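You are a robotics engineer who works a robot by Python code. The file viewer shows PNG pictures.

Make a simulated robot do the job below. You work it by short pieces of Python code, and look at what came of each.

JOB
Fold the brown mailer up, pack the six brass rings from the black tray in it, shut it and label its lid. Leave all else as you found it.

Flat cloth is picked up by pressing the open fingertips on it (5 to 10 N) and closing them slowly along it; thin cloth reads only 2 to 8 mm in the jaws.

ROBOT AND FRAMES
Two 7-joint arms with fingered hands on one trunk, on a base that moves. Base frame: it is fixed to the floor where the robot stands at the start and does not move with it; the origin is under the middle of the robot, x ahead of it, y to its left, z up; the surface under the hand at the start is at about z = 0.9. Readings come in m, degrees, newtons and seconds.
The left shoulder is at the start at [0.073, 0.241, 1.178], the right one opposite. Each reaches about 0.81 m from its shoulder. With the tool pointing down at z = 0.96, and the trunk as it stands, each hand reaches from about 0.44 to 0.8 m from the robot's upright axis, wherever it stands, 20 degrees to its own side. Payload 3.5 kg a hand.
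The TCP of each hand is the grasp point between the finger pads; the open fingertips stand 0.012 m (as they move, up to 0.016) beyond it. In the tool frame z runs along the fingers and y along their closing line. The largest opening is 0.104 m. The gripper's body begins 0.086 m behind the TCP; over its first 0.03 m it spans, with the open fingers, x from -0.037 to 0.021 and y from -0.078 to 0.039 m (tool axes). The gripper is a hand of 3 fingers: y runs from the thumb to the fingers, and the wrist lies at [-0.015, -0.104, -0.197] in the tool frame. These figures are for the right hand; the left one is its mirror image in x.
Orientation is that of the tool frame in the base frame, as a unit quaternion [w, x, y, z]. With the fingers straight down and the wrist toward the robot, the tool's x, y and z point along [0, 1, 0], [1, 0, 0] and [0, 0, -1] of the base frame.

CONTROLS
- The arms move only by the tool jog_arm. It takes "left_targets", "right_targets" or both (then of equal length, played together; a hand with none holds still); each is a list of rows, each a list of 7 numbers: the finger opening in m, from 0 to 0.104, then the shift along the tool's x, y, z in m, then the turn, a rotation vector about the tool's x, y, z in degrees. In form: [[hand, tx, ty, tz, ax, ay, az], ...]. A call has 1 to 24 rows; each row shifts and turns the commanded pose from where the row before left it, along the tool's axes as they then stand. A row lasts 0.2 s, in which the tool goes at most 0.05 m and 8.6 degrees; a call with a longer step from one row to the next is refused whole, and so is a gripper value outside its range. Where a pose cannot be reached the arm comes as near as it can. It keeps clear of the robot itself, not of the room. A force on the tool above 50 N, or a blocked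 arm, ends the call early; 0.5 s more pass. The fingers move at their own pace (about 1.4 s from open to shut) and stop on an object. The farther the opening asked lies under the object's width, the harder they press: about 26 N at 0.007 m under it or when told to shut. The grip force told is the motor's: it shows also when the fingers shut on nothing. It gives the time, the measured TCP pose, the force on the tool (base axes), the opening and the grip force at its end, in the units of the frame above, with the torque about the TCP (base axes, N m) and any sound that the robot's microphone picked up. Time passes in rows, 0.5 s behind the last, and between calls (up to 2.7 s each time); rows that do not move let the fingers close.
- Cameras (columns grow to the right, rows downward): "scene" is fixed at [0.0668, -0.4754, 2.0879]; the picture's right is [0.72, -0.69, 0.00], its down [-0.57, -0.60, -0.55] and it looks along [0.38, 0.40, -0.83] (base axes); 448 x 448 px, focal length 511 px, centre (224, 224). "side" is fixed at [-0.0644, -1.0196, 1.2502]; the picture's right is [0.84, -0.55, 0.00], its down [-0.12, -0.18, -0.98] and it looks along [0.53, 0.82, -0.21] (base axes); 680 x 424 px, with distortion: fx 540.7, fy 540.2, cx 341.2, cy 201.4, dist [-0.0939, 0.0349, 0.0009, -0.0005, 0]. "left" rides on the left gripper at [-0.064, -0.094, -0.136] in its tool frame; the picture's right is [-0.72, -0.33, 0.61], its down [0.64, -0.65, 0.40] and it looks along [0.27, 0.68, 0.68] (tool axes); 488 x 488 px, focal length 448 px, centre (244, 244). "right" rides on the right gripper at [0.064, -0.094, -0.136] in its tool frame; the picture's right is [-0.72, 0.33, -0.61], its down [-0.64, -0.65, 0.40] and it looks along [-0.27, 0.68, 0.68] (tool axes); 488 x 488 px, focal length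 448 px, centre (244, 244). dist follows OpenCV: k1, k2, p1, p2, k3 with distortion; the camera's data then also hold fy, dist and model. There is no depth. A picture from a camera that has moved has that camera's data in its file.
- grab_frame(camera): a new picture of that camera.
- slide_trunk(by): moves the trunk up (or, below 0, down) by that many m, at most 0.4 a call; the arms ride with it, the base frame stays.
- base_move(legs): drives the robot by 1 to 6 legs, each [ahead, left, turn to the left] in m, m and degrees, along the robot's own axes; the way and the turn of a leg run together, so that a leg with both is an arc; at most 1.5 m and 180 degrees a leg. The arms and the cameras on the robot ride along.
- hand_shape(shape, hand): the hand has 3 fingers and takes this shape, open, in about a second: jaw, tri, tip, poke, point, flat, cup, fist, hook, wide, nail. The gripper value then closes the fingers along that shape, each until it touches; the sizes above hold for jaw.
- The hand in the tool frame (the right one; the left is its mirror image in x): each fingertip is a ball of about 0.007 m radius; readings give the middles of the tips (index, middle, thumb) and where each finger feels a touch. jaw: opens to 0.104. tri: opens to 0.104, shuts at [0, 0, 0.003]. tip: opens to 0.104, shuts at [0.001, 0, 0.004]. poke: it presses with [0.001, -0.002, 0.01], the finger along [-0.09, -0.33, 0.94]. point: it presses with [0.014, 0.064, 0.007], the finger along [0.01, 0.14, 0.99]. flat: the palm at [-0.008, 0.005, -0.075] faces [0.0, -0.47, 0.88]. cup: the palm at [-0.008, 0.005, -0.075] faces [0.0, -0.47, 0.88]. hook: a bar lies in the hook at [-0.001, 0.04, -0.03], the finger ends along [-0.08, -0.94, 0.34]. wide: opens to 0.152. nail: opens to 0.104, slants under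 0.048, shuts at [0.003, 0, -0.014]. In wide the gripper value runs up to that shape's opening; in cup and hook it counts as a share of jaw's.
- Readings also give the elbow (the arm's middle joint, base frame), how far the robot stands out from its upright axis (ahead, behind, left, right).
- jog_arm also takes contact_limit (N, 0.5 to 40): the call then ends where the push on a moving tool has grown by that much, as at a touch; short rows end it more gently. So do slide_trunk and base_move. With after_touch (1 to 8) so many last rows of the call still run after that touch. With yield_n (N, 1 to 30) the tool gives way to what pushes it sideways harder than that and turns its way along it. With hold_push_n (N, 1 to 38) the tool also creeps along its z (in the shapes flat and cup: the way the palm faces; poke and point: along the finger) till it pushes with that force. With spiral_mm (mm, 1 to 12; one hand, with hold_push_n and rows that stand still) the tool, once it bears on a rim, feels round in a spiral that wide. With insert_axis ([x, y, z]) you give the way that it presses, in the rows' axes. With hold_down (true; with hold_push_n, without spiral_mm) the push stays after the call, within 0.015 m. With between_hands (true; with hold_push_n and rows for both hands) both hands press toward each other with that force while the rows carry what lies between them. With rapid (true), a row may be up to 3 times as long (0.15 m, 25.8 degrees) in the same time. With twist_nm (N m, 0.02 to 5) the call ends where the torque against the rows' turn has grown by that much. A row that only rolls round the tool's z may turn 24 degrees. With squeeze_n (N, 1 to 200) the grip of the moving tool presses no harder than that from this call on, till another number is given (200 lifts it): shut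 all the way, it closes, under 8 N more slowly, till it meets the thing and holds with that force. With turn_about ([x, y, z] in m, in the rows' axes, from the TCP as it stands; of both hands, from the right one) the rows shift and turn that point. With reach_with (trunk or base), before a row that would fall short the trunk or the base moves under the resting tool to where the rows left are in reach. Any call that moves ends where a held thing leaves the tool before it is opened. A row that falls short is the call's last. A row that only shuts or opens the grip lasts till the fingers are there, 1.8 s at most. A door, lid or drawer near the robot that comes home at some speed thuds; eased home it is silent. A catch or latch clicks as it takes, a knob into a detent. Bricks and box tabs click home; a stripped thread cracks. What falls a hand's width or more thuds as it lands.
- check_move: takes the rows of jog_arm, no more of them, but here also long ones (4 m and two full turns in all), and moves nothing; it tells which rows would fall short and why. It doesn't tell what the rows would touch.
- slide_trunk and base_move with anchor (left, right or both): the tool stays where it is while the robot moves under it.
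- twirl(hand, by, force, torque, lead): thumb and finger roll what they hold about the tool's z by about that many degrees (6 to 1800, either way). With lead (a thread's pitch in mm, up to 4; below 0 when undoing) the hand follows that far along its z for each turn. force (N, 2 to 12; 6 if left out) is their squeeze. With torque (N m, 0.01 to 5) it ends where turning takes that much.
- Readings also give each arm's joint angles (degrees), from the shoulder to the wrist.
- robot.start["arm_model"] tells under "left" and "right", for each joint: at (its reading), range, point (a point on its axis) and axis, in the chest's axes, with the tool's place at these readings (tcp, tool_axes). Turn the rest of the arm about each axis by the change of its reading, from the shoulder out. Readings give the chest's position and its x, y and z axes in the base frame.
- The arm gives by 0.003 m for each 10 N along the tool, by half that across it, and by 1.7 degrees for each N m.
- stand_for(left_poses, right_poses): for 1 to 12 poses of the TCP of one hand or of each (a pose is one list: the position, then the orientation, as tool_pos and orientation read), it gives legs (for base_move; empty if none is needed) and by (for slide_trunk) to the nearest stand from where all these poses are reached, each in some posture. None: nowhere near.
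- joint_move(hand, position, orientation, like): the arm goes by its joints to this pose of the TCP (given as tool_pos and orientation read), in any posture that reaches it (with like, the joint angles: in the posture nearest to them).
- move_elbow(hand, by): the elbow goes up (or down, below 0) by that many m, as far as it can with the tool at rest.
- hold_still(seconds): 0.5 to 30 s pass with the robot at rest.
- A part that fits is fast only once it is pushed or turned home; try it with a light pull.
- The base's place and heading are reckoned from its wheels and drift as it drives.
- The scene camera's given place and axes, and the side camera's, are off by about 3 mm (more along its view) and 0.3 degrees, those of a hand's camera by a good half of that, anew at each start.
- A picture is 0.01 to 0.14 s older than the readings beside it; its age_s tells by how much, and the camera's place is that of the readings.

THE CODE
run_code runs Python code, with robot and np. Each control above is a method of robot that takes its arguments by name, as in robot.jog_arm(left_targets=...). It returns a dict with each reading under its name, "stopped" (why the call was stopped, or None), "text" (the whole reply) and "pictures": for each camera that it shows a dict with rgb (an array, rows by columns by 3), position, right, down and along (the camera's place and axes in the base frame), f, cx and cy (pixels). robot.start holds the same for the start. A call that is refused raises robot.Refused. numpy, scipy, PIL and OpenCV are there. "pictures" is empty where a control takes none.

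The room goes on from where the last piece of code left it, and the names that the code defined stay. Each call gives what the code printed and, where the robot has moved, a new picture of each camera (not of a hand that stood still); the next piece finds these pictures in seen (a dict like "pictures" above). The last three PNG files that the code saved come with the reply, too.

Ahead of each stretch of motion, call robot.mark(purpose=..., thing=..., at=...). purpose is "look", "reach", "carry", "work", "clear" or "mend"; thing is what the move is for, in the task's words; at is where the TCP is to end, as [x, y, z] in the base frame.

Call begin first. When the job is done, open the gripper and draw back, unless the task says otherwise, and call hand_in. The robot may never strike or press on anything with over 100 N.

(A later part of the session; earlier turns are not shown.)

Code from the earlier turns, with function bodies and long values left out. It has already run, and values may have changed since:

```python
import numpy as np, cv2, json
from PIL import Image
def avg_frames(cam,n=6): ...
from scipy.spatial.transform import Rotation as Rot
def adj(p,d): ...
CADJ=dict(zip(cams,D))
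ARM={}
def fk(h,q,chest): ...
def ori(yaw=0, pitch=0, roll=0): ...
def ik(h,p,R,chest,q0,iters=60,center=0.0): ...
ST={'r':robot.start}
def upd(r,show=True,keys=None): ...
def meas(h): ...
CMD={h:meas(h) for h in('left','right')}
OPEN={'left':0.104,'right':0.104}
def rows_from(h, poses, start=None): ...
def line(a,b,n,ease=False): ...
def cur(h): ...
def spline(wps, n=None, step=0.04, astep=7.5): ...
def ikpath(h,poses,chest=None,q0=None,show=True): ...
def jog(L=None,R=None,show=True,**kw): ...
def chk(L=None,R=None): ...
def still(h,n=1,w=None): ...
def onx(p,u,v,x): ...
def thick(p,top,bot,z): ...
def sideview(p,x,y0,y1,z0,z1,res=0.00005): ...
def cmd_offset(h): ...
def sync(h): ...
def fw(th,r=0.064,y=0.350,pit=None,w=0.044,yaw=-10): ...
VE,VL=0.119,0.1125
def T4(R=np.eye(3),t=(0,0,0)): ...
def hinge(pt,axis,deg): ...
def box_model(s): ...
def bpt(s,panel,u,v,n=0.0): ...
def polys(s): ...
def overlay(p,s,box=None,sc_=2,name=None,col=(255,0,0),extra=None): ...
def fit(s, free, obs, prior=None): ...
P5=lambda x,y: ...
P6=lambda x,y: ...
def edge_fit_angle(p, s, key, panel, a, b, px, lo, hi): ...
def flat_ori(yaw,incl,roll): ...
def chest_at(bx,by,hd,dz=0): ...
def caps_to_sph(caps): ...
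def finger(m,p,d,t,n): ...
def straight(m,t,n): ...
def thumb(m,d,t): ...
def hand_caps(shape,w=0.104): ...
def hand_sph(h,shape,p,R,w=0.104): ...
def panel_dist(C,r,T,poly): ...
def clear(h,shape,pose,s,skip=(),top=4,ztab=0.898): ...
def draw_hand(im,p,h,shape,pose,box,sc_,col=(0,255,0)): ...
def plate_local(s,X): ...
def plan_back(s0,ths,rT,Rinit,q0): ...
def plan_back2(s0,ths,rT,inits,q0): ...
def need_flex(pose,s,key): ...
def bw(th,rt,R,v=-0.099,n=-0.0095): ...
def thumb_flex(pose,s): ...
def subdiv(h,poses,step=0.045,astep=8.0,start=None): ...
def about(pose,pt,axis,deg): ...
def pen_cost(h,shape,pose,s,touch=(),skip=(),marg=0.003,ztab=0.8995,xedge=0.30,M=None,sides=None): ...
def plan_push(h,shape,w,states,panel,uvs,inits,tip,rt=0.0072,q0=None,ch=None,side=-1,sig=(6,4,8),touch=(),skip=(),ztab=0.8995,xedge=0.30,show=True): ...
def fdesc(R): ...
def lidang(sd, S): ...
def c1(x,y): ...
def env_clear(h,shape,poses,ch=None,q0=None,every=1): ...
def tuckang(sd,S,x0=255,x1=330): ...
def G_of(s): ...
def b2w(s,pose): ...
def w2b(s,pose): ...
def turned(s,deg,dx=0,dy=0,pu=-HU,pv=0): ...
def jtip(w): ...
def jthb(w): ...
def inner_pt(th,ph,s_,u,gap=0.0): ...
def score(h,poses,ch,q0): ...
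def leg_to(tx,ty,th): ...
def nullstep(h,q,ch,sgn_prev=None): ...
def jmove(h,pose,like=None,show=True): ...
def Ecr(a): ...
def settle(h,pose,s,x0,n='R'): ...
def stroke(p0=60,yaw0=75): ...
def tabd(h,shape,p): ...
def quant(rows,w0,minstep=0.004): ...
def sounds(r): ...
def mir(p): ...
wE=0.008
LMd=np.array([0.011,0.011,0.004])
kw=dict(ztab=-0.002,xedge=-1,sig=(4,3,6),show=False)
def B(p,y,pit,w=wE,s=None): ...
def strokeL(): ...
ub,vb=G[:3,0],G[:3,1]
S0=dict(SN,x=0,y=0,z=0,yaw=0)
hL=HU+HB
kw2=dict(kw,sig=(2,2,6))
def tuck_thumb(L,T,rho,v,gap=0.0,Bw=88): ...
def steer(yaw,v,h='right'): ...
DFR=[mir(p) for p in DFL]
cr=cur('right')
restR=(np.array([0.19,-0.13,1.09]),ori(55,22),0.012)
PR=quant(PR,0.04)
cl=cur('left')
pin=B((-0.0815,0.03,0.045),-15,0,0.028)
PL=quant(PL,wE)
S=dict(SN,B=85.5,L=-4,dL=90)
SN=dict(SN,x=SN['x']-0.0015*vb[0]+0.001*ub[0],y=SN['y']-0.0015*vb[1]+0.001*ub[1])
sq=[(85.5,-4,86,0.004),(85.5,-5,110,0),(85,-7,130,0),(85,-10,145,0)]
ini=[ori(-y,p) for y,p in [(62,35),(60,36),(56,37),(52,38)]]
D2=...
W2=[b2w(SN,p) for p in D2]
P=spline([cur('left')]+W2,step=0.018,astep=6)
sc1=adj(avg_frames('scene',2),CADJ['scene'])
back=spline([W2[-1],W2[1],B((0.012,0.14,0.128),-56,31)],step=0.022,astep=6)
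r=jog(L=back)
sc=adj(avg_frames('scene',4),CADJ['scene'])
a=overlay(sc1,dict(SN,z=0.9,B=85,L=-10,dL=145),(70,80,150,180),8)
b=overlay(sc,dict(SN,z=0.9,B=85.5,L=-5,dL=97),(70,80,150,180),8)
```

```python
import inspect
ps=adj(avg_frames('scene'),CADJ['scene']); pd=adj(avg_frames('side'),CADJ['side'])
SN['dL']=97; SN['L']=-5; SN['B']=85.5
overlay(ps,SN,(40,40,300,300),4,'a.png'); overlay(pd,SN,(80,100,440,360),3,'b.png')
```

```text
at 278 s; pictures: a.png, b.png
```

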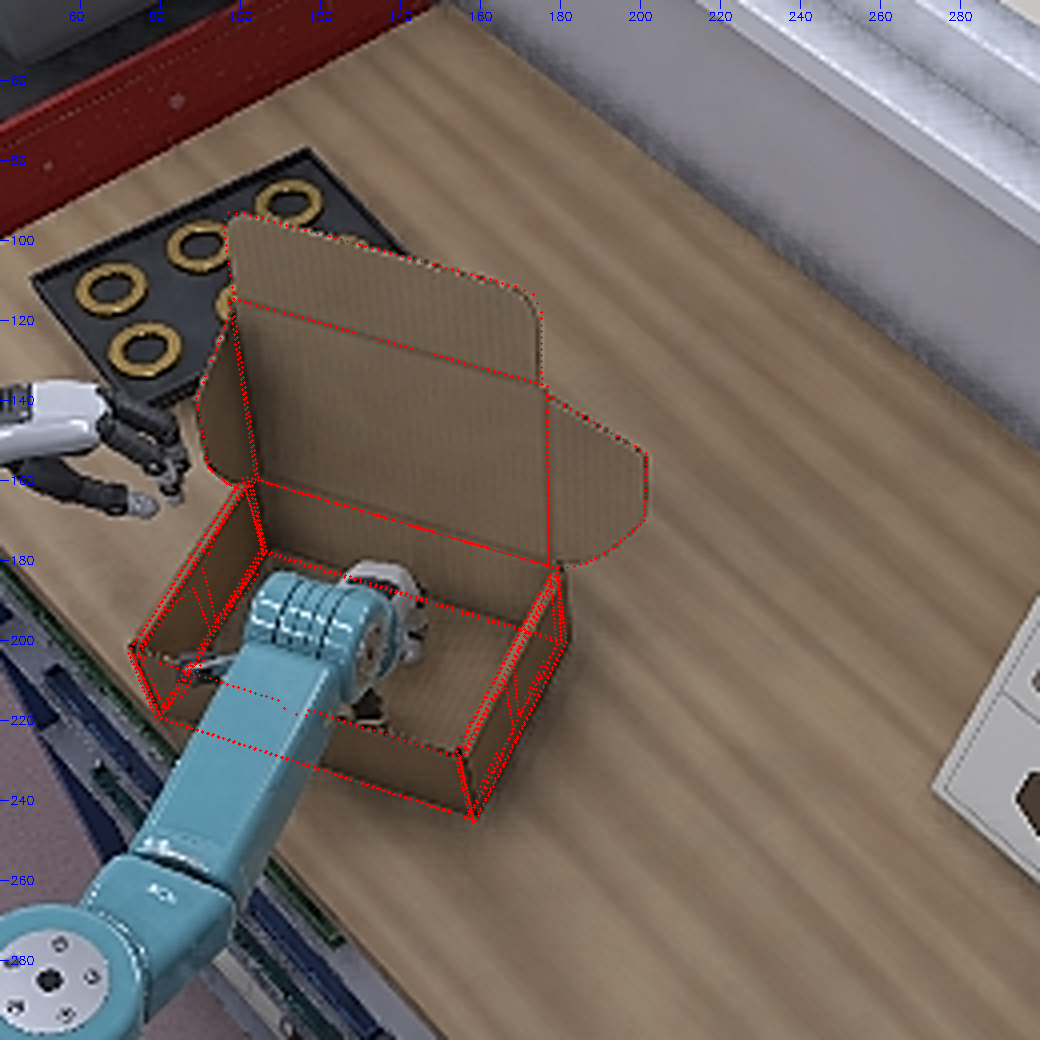

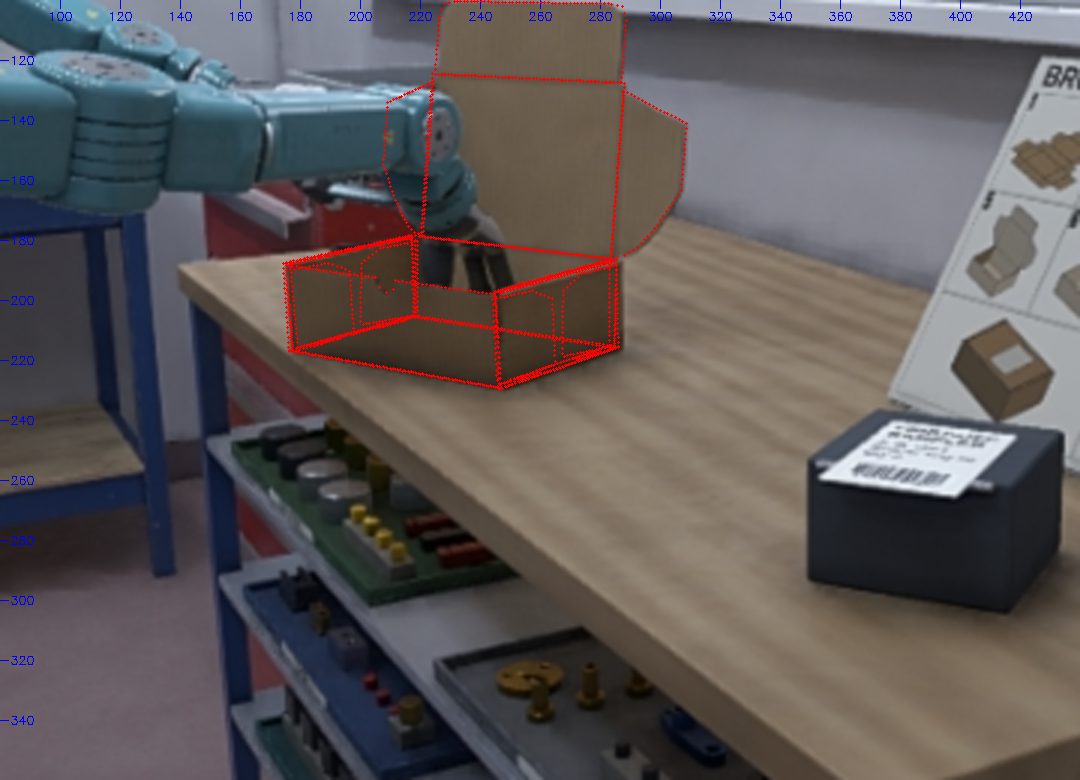

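```python
sync('right'); sync('left')
print(cur('right')[0], w2b(SN,cur('right'))[0], w2b(SN,cur('left'))[0])
def ypr(R):
    y=R[:,1]; z=R[:,2]
    from scipy.optimize import least_squares as ls
    so=ls(lambda a:Rot.from_matrix(ori(*a).T@R).as_rotvec(),[np.degrees(np.arctan2(y[1],y[0])),0,0]); return np.round(so.x,1)
print('right ypr',ypr(meas('right')[1]),'left',ypr(meas('left')[1]))
print(restR[0],ypr(restR[1]),restR[2])
try:
    for p in PR: print(np.round(p[0],3),ypr(p[1]),p[2])
except Exception as e: print(e)
print(ST['r']['right_joint angles'],ST['r']['left_joint angles'])
print(np.round(pin[0],4),ypr(pin[1]),pin[2])
```

```text
[0.4553 0.2813 0.9012] [-0.0072 -0.0211 -0.0008] [0.012  0.1397 0.1278]
right ypr [36.3  0.4  0.1] left [-29.7  30.5  -0.1]
[ 0.19 -0.13  1.09] [55. 22. -0.] 0.012
[0.456 0.283 0.937] [36.3  0.4  0.1] 0.04
[0.453 0.281 0.978] [36.3  0.4  0.1] 0.04
[0.448 0.276 1.015] [36.3  0.4  0.1] 0.04
[0.44  0.267 1.035] [36.9  1.   0.1] 0.04
[0.425 0.245 1.047] [38.7  2.7  0.1] 0.04
[0.405 0.213 1.057] [40.4  4.4  0.2] 0.03465659572075458
[0.383 0.177 1.065] [42.1  6.1  0.1] 0.03465659572075458
[0.362 0.143 1.07 ] [43.8  7.8  0. ] 0.03020303953795132
[0.343 0.113 1.073] [45.1  9.4  0.1] 0.03020303953795132
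[0.324 0.083 1.077] [46.3 11.   0.2] 0.026143288577084728
[0.305 0.053 1.08 ] [47.5 12.6  0.3] 0.026143288577084728
[0.286 0.023 1.083] [48.7 14.1  0.3] 0.022102348983631948
[ 0.267 -0.007  1.085] [50.  15.7  0.3] 0.022102348983631948
[ 0.248 -0.038  1.087] [51.2 17.3  0.3] 0.018061409390179167
[ 0.229 -0.068  1.089] [52.5 18.9  0.2] 0.018061409390179167
[ 0.209 -0.099  1.09 ] [53.7 20.4  0.1] 0.01402046979672639
[ 0.19 -0.13  1.09] [55. 22. -0.] 0.01402046979672639
[89.0, -7.9, -79.0, 23.0, 80.1, -49.1, -7.9] [124.9, 45.5, -133.1, 101.8, 5.9, -15.3, 105.6]
[0.3645 0.2951 0.947 ] [11.3  0.   0. ] 0.028
at 278 s; pictures: scene, side
```

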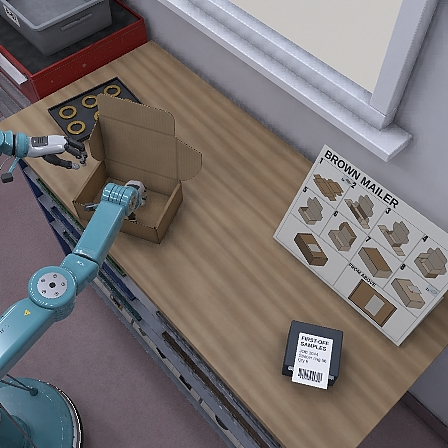

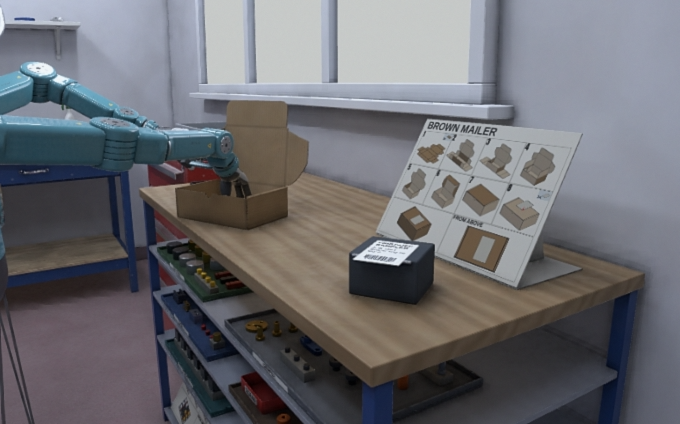

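```python
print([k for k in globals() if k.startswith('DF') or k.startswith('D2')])
for nm in ['DFL','DFR','D2']:
    print(nm,len(globals()[nm]))
    for p in globals()[nm]: print('  ',np.round(p[0],4),ypr(p[1]),p[2])
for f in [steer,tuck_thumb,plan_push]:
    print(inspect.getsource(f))
print(kw,kw2)
```

```text
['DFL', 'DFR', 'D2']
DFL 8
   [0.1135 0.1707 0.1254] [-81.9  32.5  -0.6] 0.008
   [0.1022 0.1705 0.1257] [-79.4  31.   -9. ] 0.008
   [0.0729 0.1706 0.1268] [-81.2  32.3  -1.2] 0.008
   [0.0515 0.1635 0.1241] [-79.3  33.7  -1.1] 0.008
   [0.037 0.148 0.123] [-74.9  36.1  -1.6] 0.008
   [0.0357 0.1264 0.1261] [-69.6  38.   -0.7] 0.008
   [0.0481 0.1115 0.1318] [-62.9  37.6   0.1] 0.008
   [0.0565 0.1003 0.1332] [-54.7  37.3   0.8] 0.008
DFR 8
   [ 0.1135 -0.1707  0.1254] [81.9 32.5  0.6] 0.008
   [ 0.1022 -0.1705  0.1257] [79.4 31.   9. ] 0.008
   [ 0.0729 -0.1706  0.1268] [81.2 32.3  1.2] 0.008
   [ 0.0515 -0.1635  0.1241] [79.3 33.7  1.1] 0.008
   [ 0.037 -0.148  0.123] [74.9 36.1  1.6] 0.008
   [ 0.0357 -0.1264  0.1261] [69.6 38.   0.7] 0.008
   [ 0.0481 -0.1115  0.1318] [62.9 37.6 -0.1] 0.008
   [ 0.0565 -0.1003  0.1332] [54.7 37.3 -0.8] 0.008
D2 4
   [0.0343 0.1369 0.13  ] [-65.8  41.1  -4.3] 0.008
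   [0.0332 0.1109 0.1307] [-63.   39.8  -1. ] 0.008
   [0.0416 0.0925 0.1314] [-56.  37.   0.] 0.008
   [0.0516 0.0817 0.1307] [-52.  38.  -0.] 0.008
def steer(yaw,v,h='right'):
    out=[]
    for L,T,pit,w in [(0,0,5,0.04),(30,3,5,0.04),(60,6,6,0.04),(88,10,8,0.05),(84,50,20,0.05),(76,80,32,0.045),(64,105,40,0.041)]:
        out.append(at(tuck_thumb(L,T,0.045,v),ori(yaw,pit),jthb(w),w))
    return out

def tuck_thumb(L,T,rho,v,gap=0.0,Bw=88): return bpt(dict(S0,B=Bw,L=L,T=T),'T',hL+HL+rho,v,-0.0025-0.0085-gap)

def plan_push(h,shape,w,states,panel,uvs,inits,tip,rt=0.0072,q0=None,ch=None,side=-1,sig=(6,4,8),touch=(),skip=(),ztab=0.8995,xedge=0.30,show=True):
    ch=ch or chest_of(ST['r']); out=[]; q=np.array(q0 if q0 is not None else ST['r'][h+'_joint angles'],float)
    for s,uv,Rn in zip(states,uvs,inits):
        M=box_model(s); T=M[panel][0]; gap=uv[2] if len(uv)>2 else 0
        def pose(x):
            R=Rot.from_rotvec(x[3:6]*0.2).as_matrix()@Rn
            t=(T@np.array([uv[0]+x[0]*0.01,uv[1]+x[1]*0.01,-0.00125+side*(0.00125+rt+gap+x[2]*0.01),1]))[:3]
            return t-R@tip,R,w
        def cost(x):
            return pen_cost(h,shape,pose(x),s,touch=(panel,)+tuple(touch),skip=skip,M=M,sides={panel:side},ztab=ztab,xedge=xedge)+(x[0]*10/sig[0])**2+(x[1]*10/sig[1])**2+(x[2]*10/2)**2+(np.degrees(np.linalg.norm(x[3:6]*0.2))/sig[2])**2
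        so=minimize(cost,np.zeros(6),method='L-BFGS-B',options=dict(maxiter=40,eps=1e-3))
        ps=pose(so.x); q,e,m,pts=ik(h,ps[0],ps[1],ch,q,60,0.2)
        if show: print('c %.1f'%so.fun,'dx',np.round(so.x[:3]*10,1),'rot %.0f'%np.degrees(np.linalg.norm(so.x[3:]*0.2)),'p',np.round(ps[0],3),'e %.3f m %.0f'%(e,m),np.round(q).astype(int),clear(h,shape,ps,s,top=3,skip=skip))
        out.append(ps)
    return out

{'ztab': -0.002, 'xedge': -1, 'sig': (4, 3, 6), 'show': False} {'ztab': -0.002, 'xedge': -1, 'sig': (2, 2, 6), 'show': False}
at 278 s; pictures: none, as the robot has not moved
```

```python
ST2=dict(SN,x=0.53,y=0.30,yaw=-15)
qL0=np.array([100,20,-90,60,40,-30,40.]); qR0=np.array(ST['r']['right_joint angles'])
print(ARM['left']['rng'].T, ARM['right']['rng'].T)
qLflap=np.array([124.9,45.5,-133.1,101.8,5.9,-15.3,105.6])
def best_score(h,poses,ch,seeds):
    out=[score(h,poses,ch,s) for s in seeds]; out.sort(key=lambda t:-t[0]); return out[0]
# mirror of left joints?
pl,Rl,_,_=fk('left',qLflap,chest_at(0,0,0)); pr,Rr,_,_=fk('right',qLflap,chest_at(0,0,0)); print(pl,pr)
for base in [(0.01,0.43,-5),(-0.234,0.2636,0),(-0.1,0.35,0),(-0.15,0.3,5),(0.0,0.45,-15)]:
    ch=chest_at(*base)
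    fl=[b2w(ST2,p) for p in DFR[:5]+[mir(p) for p in D2]]
    s1,Q=best_score('right',fl,ch,[qR0,qLflap,[100,20,-90,60,40,-30,40.]])
    hold=[B((-0.007,0.021,z),-10,0,0.04,ST2) for z in(0.12,0.01)]
    s2,Q2=best_score('left',hold,ch,[qR0,qLflap,qL0])
    print(base,'flap',round(s1,1),np.round(Q[0]),np.round(Q[-1]),'hold',round(s2,1),np.round(Q2[-1]))
```

```text
[[ -66.  -23. -147.    2. -164. -115. -172.]
 [ 170.  147.  147.  144.  164.  115.  172.]] [[ -66.  -23. -147.    2. -164. -115. -172.]
 [ 170.  147.  147.  144.  164.  115.  172.]]
[0.6408 0.171  1.0288] [ 0.6407 -0.1709  1.029 ]
(0.01, 0.43, -5) flap 28.4 [ 91.  50. -85.  55. -25.  68.  96.] [ 112.   65. -117.  114.   -9.   -6.  100.] hold 32.2 [ 90.   9. -92.  92.  46. -72.  70.]
(-0.234, 0.2636, 0) flap -113.8 [  97.   16. -107.   18.   -1.   62.   92.] [  96.   12. -100.   37.  -23.   14.  117.] hold -37.5 [ 89.  -8. -78.   8.  83. -47. -12.]
(-0.1, 0.35, 0) flap -18.2 [ 94.  21. -86.   5. -22.  82.  89.] [ 106.   48. -111.   95.    1.   -8.   95.] hold 30.8 [ 86.   8. -83.  67.  54. -60.  40.]
(-0.15, 0.3, 5) flap -33.0 [ 90.  21. -33.  10. 104. -78. -85.] [ 56.  27. -28.  86.  53. -43.  -8.] hold 19.4 [ 87.  -4. -78.  39.  64. -53.  15.]
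(0.0, 0.45, -15) flap -20.0 [ 93.  14. -36.   3. 106. -93. -94.] [ 50.  31. -28. 100.  72. -49. -20.] hold 38.7 [ 92.  19. -95.  99.  46. -73.  77.]
at 278 s; pictures: none, as the robot has not moved
```

```python
sync('right'); sync('left')
R_=subdiv('right',PR)
print(len(R_))
w1=B((-0.06,0.11,0.125),-36,14,0.02); w2=B((-0.0815,0.04,0.104),-17,2,0.028)
L1=spline([cur('left'),w1,w2,B((-0.0815,0.031,0.075),-15,0,0.028),pin],step=0.025,astep=6)
print(len(L1))
n=max(len(R_),len(L1)+6)
L_=still('left',n-len(L1))+L1; R_=R_+[R_[-1]]*(n-len(R_))
L_=quant(L_,OPEN['left'])
for i,(a,b) in enumerate(zip(L_,R_)):
    Ca,ra,_=hand_sph('left','jaw',*a); Cb,rb,_=hand_sph('right','jaw',*b)
    d=(np.linalg.norm(Ca[:,None]-Cb[None],axis=2)-ra[:,None]-rb[None]).min()
    print(i,round(d*1000),clear('left','jaw',a,SN,top=2),clear('right','jaw',b,SN,top=1),a[2])
c=chk(L=L_,R=R_)
```

```text
17
11
0 114 [(16, 'dL', 'i2'), (38, 'oL', 'th3')] [(19, 'F', 'th1')] 0.008
1 113 [(16, 'dL', 'i2'), (38, 'oL', 'th3')] [(31, 'F', 'th2')] 0.008
2 117 [(16, 'dL', 'i2'), (38, 'oL', 'th3')] [(40, 'F', 'th3')] 0.008
3 122 [(16, 'dL', 'i2'), (38, 'oL', 'th3')] [(49, 'F', 'th3')] 0.008
4 137 [(16, 'dL', 'i2'), (38, 'oL', 'th3')] [(55, 'F', 'th3')] 0.008
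5 165 [(16, 'dL', 'i2'), (38, 'oL', 'th3')] [(68, 'F', 'th3')] 0.008
6 190 [(26, 'dL', 'm2'), (37, 'oL', 'th3')] [(77, 'F', 'm3')] 0.008
7 213 [(34, 'dL', 'm2'), (35, 'oL', 'th3')] [(92, 'oR', 'm3')] 0.013290260968020839
8 230 [(32, 'oL', 'th3'), (32, 'sL', 'th3')] [(112, 'oR', 'm3')] 0.013290260968020839
9 245 [(30, 'oL', 'th3'), (30, 'sL', 'th3')] [(138, 'oR', 'm3')] 0.018580521936041677
10 233 [(29, 'iL', 'th3'), (29, 'sL', 'th3')] [(167, 'oR', 'm3')] 0.018580521936041677
11 221 [(29, 'F', 'th3'), (34, 'iL', 'th3')] [(178, 'table', 'm3')] 0.022980902827648517
12 211 [(26, 'F', 'th3'), (48, 'iL', 'th3')] [(232, 'oR', 'm3')] 0.022980902827648517
13 213 [(24, 'F', 'th3'), (63, 'iL', 'th3')] [(267, 'oR', 'm3')] 0.02705495044783952
14 232 [(14, 'F', 'i3'), (69, 'iL', 'm3')] [(300, 'oR', 'm2')] 0.02705495044783952
15 264 [(9, 'F', 'i3'), (58, 'floor', 'i3')] [(335, 'oR', 'm2')] 0.02705495044783952
16 301 [(8, 'F', 'i3'), (34, 'floor', 'i3')] [(370, 'oR', 'm2')] 0.02705495044783952
every row is in reach
at 278 s; pictures: scene, side
```

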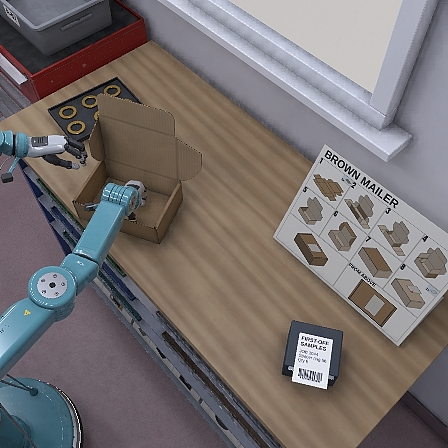

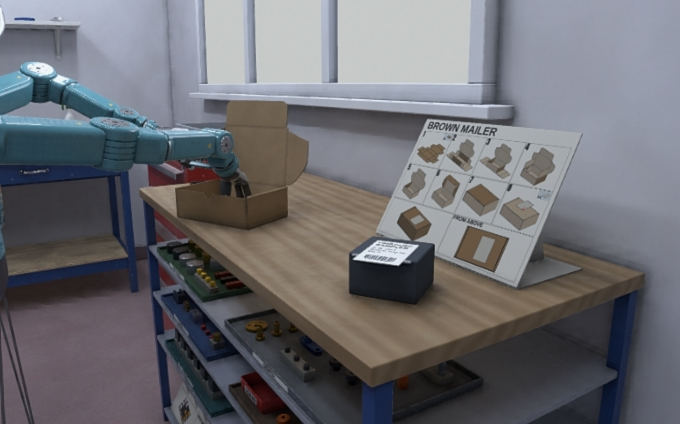

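```python
robot.mark(purpose='reach',thing='brown mailer (front wall), right hand draws back',at=[float(x) for x in pin[0]])
r=jog(L=L_,R=R_); print(sounds(r))
ps=adj(avg_frames('scene'),CADJ['scene']); pd=adj(avg_frames('side'),CADJ['side'])
overlay(ps,SN,(40,40,300,300),4,'a.png'); overlay(pd,SN,(80,100,440,360),3,'b.png')
```

```text
t 282.2 stopped None
  left [0.3664, 0.2951, 0.9473] F [-0.1, -0.3, -0.3] w 0.0248 0.0 q [112, 8, -117, 81, 69, -66, 94]
  right [0.1932, -0.1269, 1.0957] F [0.2, -0.2, -0.3] w 0.0134 0.0 q [84, 96, -66, 102, 141, -61, -58]
  extra {"left joints allow a turn about the tool's z of": [110.0, -60.0], "right joints allow a turn about the tool's z of": [130.0, -140.0]}
   left meas-cmd mm [1.9 0.  0.3] deg [ 0.2  0.1 -0.4] tips [[-0.0059, 0.0195, 0.005], [0.011, 0.0209, 0.0032], [0.0005, -0.0203, 0.0029]]
   right meas-cmd mm [3.2 3.1 5.7] deg [-0.1  0.1  0.2] tips [[0.0067, 0.011, 0.0025], [-0.0107, 0.0128, 0.0035], [0.0013, -0.009, 0.0015]]
   (cmd reset to measured)
{}
at 282 s; pictures: scene, right, left, side, a.png, b.png
```

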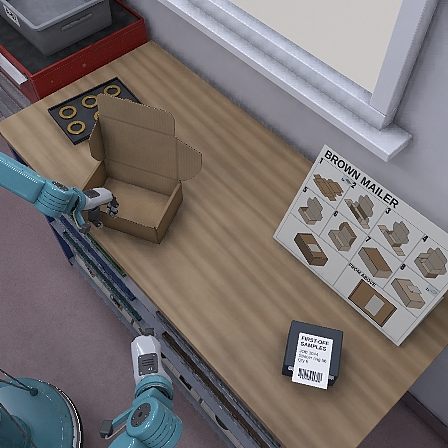

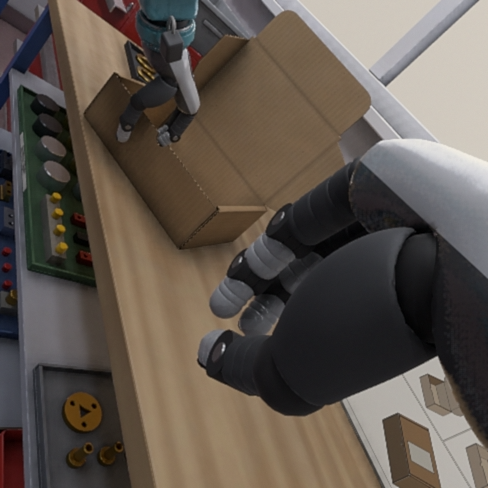

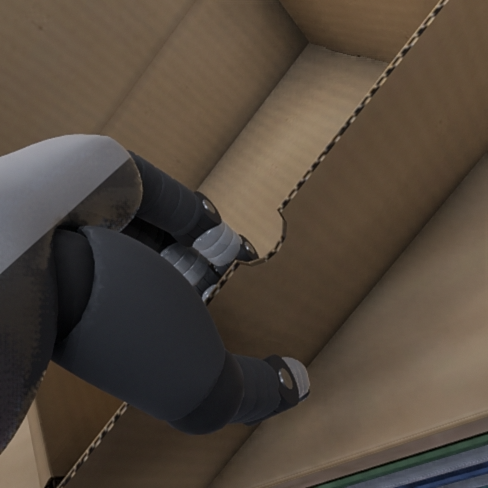

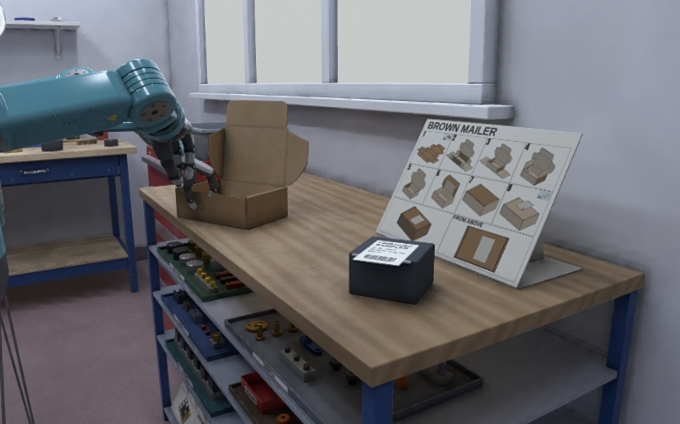

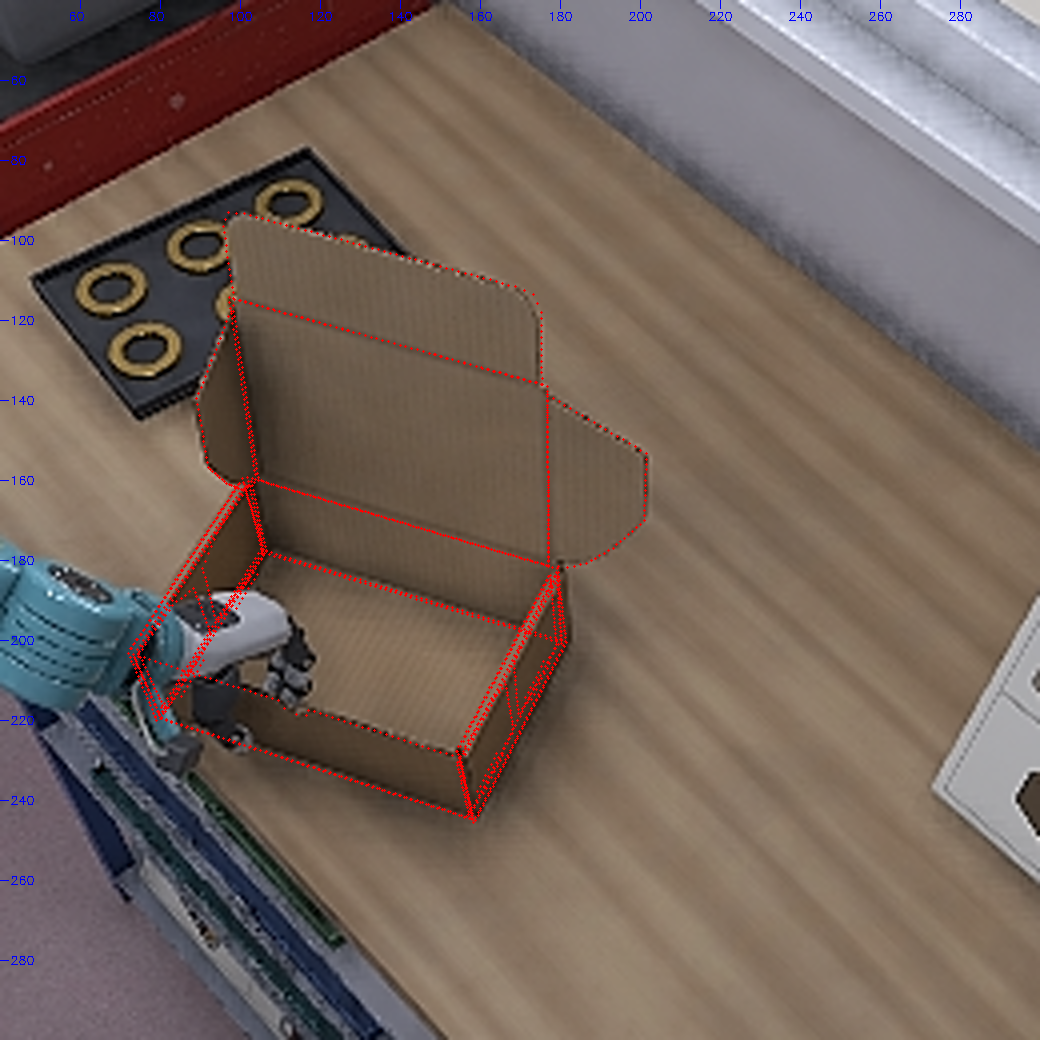

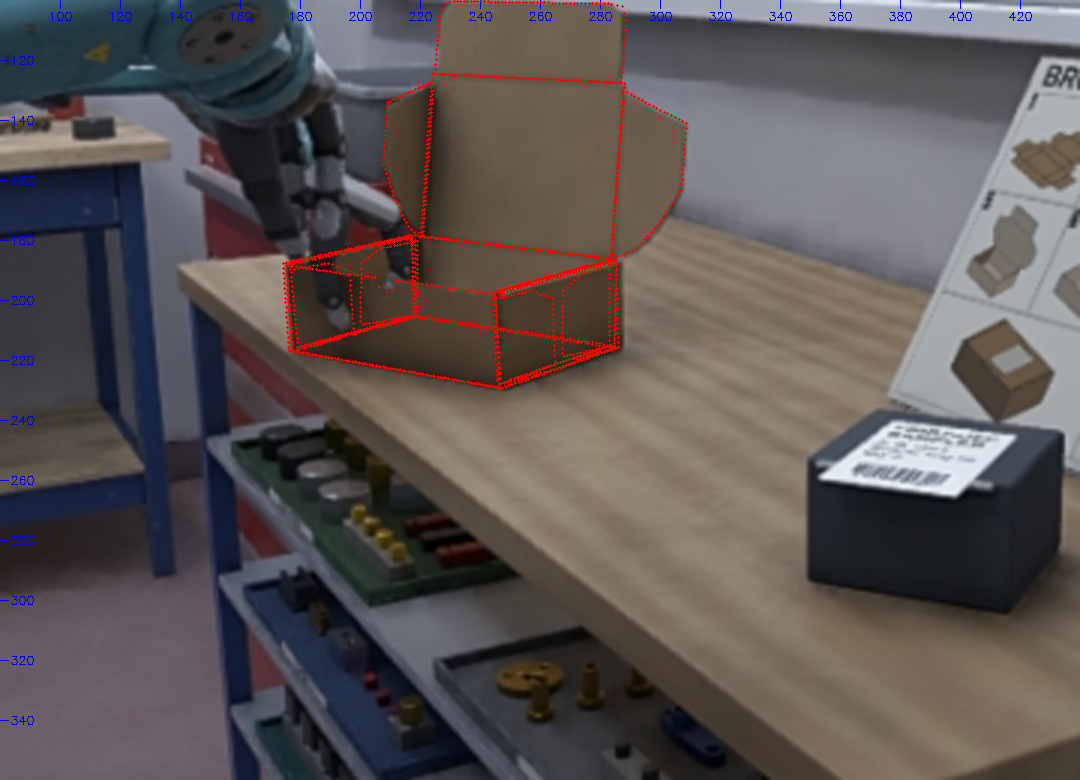

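```python
tgt=B((-0.0815,0.03,0.045),-15,0,0.0,ST2); print(np.round(tgt[0],4),ypr(tgt[1]))
a0=(CMD['left'][0],CMD['left'][1],0.0)
mv=line(a0,tgt,12,ease=True)
c=chk(L=[a0]+mv)
o=ikpath('left',mv[::3]+[mv[-1]])
robot.mark(purpose='carry',thing='brown mailer',at=[float(x) for x in tgt[0]])
r=jog(L=[a0],squeeze_n=200); print(r['left_finger_touch'] if 'left_finger_touch' in r else [ (k,v) for k,v in r.items() if 'touch' in k or 'feel' in k])
```

```text
[0.459  0.3501 0.947 ] [-30.   0.   0.]
every row is in reach
[0.369 0.298 0.947] err 0.000 m 35 [ 101   12 -101   82   57  -75   86] [0.14 0.54 1.19]
[0.393 0.311 0.947] err 0.000 m 39 [ 95  16 -93  78  54 -70  69] [0.13 0.56 1.16]
[0.422 0.328 0.947] err 0.000 m 41 [ 91  18 -85  70  58 -62  45] [0.13 0.57 1.15]
[0.448 0.343 0.947] err 0.000 m 39 [ 89  16 -79  59  66 -57  19] [0.13 0.56 1.14]
[0.459 0.35  0.947] err 0.000 m 37 [ 88  14 -74  51  70 -57   6] [0.13 0.55 1.13]
t 284.5 stopped None
  left [0.3668, 0.2959, 0.9484] F [0.8, -0.1, 0.2] w 0.0 26.2 q [112, 8, -117, 82, 68, -66, 94]
  right [0.1929, -0.1269, 1.0961] F [0.6, -0.3, -0.7] w 0.0114 0.1 q [84, 96, -66, 103, 140, -61, -57]
  extra {'left_mean force': [0.07, 0.01, -0.04], 'left_touch': [[-0.0047, 0.0024, 0.0044], [0.0124, -0.0009, 0.004], [0.0007, -0.0026, 0.0026]], 'right_mean force': [-0.1, -0.06, 0.02], "left joints allow a turn about the tool's z of": [110.0, -60.0]}
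   left meas-cmd mm [2.3 0.8 1.4] deg [0.3 0.2 0.1] tips [[-0.0048, 0.0062, 0.0029], [0.0143, 0.0035, 0.0029], [-0.0002, -0.0057, 0.0024]]
[('left_touch', [[-0.0047, 0.0024, 0.0044], [0.0124, -0.0009, 0.004], [0.0007, -0.0026, 0.0026]])]
at 285 s; pictures: scene, left, side
```

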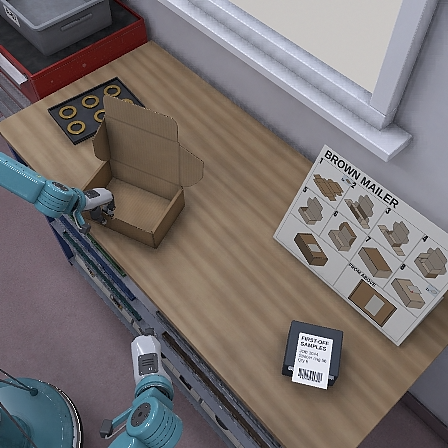

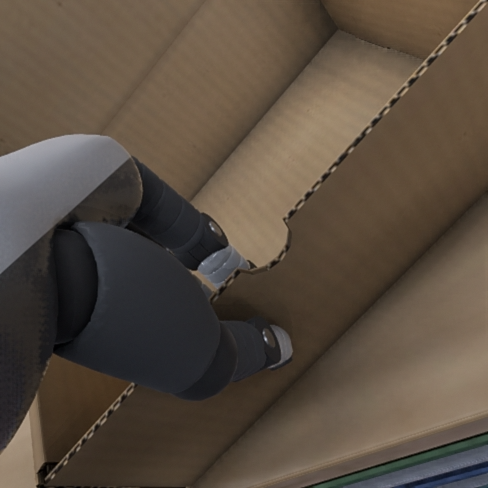

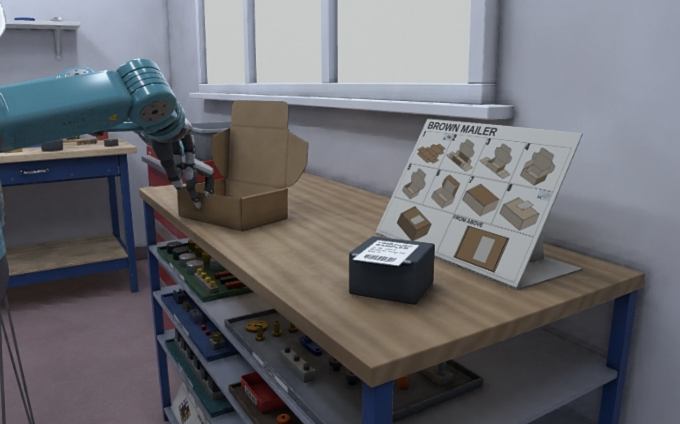

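```python
tgt=(tgt[0],ori(-27,0),0.0)
mv=line(cur('left'),tgt,12,ease=True)
r=jog(L=mv); print(sounds(r), r.get('left_touch'))
ps=adj(avg_frames('scene'),CADJ['scene']); pd=adj(avg_frames('side'),CADJ['side'])
overlay(ps,ST2,(40,40,300,300),4,'a.png'); overlay(pd,ST2,(80,80,440,340),3,'b.png')
```

```text
t 288.1 stopped None
  left [0.4578, 0.3494, 0.9471] F [0.0, -0.2, -0.1] w 0.0 25.9 q [101, 15, -105, 53, 91, -44, 15]
  right [0.1929, -0.1269, 1.0961] F [0.2, -0.3, -0.9] w 0.0114 0.1 q [84, 96, -66, 103, 140, -61, -57]
  extra {'left_touch': [[-0.0051, 0.0027, 0.0043], [0.0125, -0.0007, 0.0031], [0.0006, -0.0027, 0.0024]], "left joints allow a turn about the tool's z of": [20.0, -70.0]}
   left meas-cmd mm [-1.2 -0.7  0.1] deg [ 0.1  0.1 -0.1] tips [[-0.004, 0.007, 0.004], [0.0131, 0.0028, 0.0034], [-0.0002, -0.0057, 0.0024]]
{} [[-0.0051, 0.0027, 0.0043], [0.0125, -0.0007, 0.0031], [0.0006, -0.0027, 0.0024]]
at 288 s; pictures: scene, left, side, a.png, b.png
```

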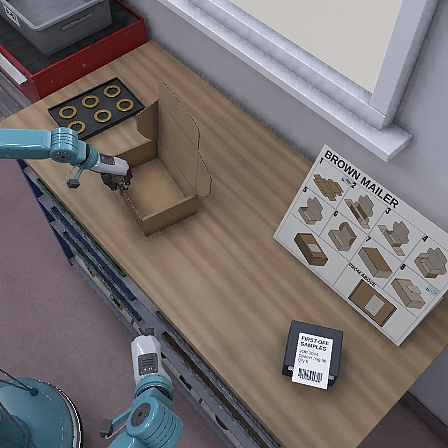

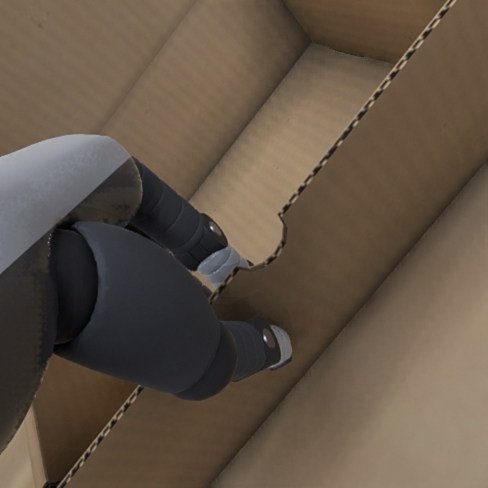

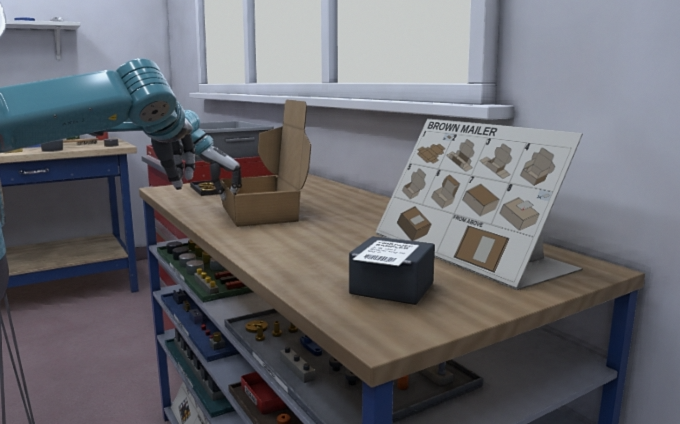

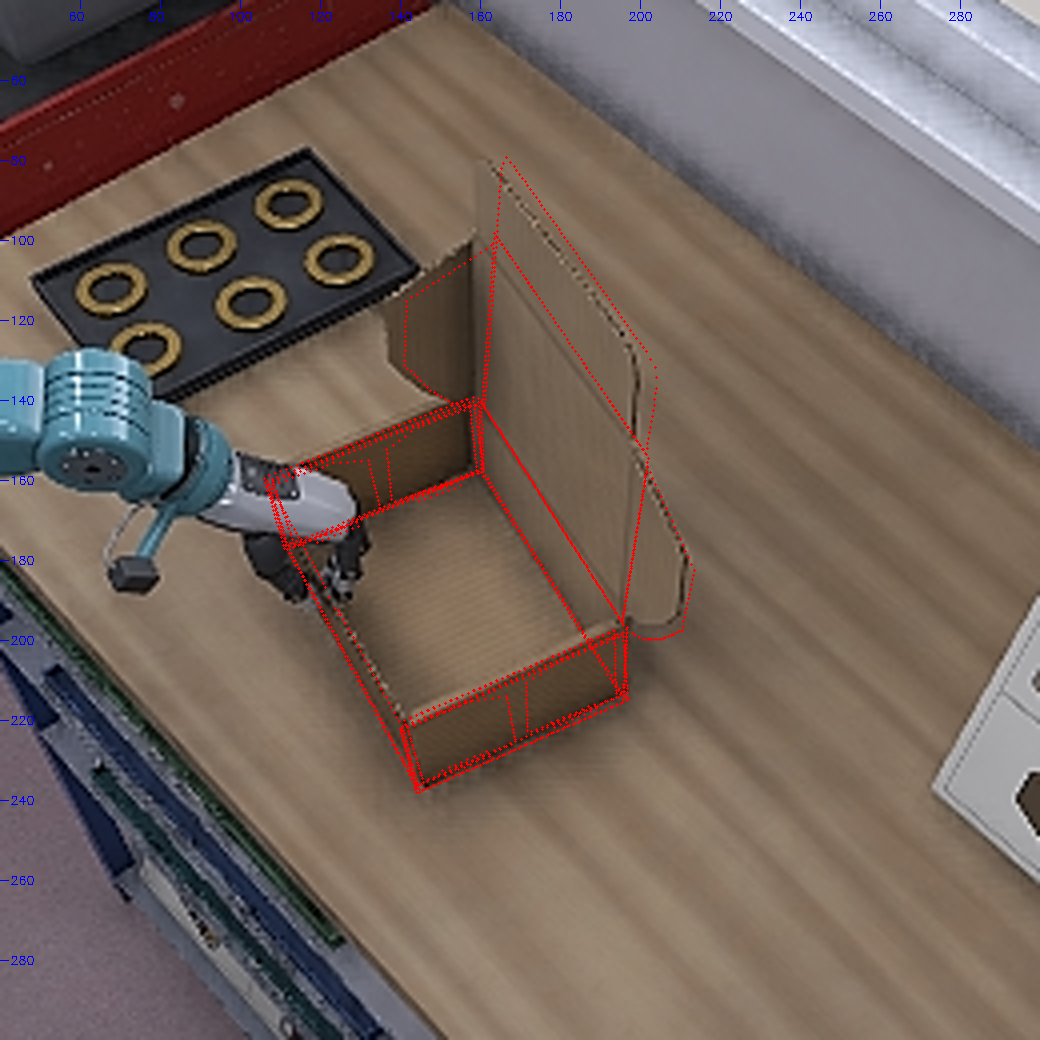

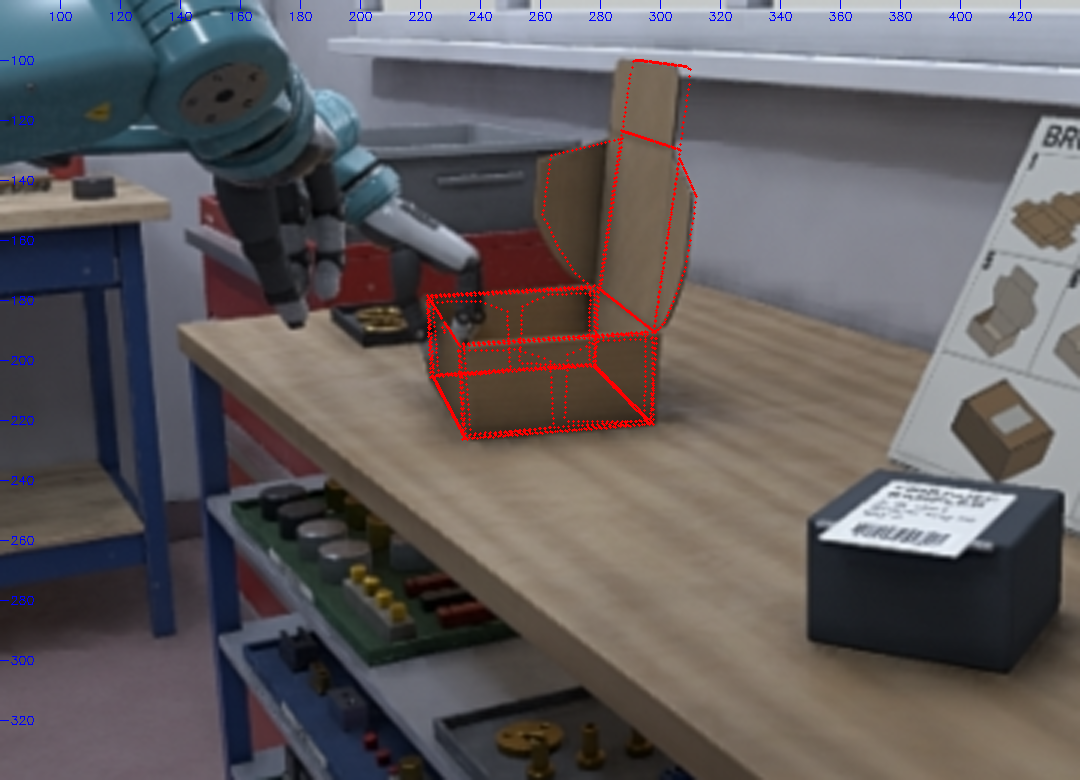

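```python
p0=CMD['left'][0]; R0=CMD['left'][1]
L_=[(p0,R0,0.028)]+spline([(p0,R0,0.028),(p0+[0,0,0.035],R0,0.028),(p0+[0.003,-0.002,0.062],R0,0.034),(p0+[0.015,-0.008,0.075],ori(-25),0.04)],step=0.025)
L_=quant(L_,0.0)
c=chk(L=L_)
leg=leg_to(0.01,0.43,-5); print(leg)
# arm posture along the anchored drive
q=np.array(ST['r']['left_joint angles'],float); b0=np.array(ST['r']['robot x, y, heading'])
for t in np.linspace(0,1,6):
    b=b0+(np.array([0.01,0.43,-5])-b0)*t
    q,e,m,pts=ik(h:='left',L_[-1][0],L_[-1][1],chest_at(*b),q,40,0.15); print(np.round(b,3),round(e,4),round(m),np.round(q),np.round(pts[3],2))
robot.mark(purpose='clear',thing='brown mailer',at=[float(x) for x in L_[-1][0]])
r=jog(L=L_)
```

```text
every row is in reach
[0.2364270921359126, 0.17714505970360336, -4.9]
[-0.234  0.264 -0.1  ] 0.0 35 [101.  12. -84.  47.  80. -60.  12.] [0.14 0.54 1.19]
[-0.185  0.297 -1.08 ] 0.0 41 [ 98.  18. -81.  69.  69. -65.  29.] [0.19 0.6  1.18]
[-0.136  0.33  -2.06 ] 0.0 44 [ 98.  21. -81.  84.  64. -70.  42.] [0.24 0.64 1.18]
[-0.088  0.363 -3.04 ] 0.0 41 [ 99.  21. -83.  95.  62. -74.  55.] [0.3  0.66 1.19]
[-0.039  0.397 -4.02 ] 0.0 38 [103.  18. -87. 103.  61. -77.  67.] [0.35 0.68 1.2 ]
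[ 0.01  0.43 -5.  ] 0.0 35 [107.  13. -91. 108.  62. -80.  79.] [0.41 0.68 1.22]
t 290.6 stopped None
  left [0.4732, 0.3392, 1.0195] F [-0.1, 0.1, -0.3] w 0.0375 0.0 q [107, 10, -102, 44, 97, -52, 11]
  right [0.1929, -0.127, 1.0961] F [-0.9, 0.6, 1.0] w 0.0114 0.1 q [84, 96, -66, 103, 140, -61, -57]
  extra {"left joints allow a turn about the tool's z of": [20.0, -60.0]}
   left meas-cmd mm [-0.8 -2.9 -2.5] deg [0.2 0.1 0.1] tips [[-0.0062, 0.0276, 0.0036], [0.0108, 0.0271, 0.0038], [0.0007, -0.0283, 0.0033]]
at 291 s; pictures: scene, left, side
```

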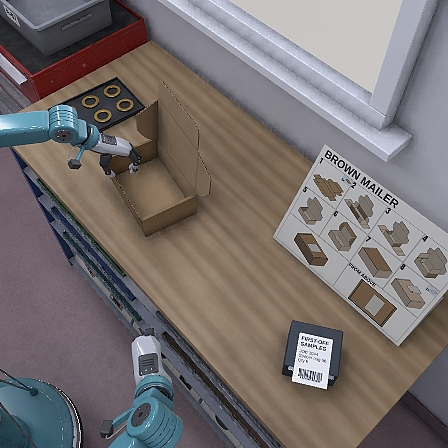

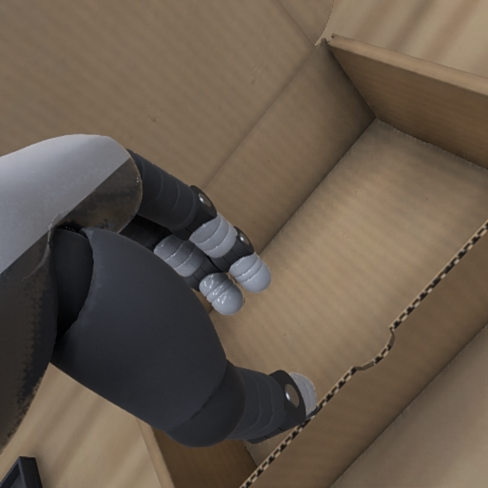

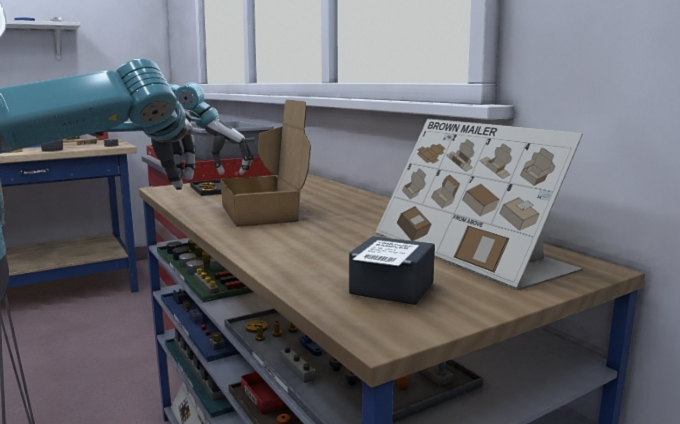

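```python
ps0=adj(avg_frames('scene'),CADJ['scene']); pd0=adj(avg_frames('side'),CADJ['side']); pl0=avg_frames('left')
robot.mark(purpose='reach',thing='brown mailer (step up to the bench)',at=[float(x) for x in meas('left')[0]])
r=upd(robot.base_move(legs=[leg],anchor='left')); print(r['robot x, y, heading'],r['chest position'])
for h in('left','right'):
    CMD[h]=meas(h); sync(h); print(h,CMD[h][0]-meas(h)[0],ypr(meas(h)[1]))
ps=adj(avg_frames('scene'),CADJ['scene']); pd=adj(avg_frames('side'),CADJ['side']); pl=avg_frames('left')
ST2=dict(ST2,yaw=-13)
overlay(ps,ST2,(40,40,300,300),4,'a.png'); overlay(pd,ST2,(160,80,400,260),4,'b.png'); overlay(pl,ST2,None,2,'c.png')
```

```text
t 297.0 stopped None
  left [0.4768, 0.3368, 1.02] F [0.0, -0.2, 0.2] w 0.0379 0.1 q [126, 9, -110, 107, 73, -61, 86]
  right [0.4043, -0.0009, 1.0956] F [0.5, -0.3, 0.5] w 0.0114 0.0 q [84, 96, -65, 103, 140, -62, -57]
[0.0097, 0.4276, -5.3] [0.0666, 0.4232, 1.1805]
left [ 0.0002 -0.0007 -0.    ] [-25.3  -0.4   0.4]
right [-0.0001  0.0004 -0.0006] [50.1 21.7  0. ]
at 297 s; pictures: scene, right, left, side, a.png, b.png, c.png
```

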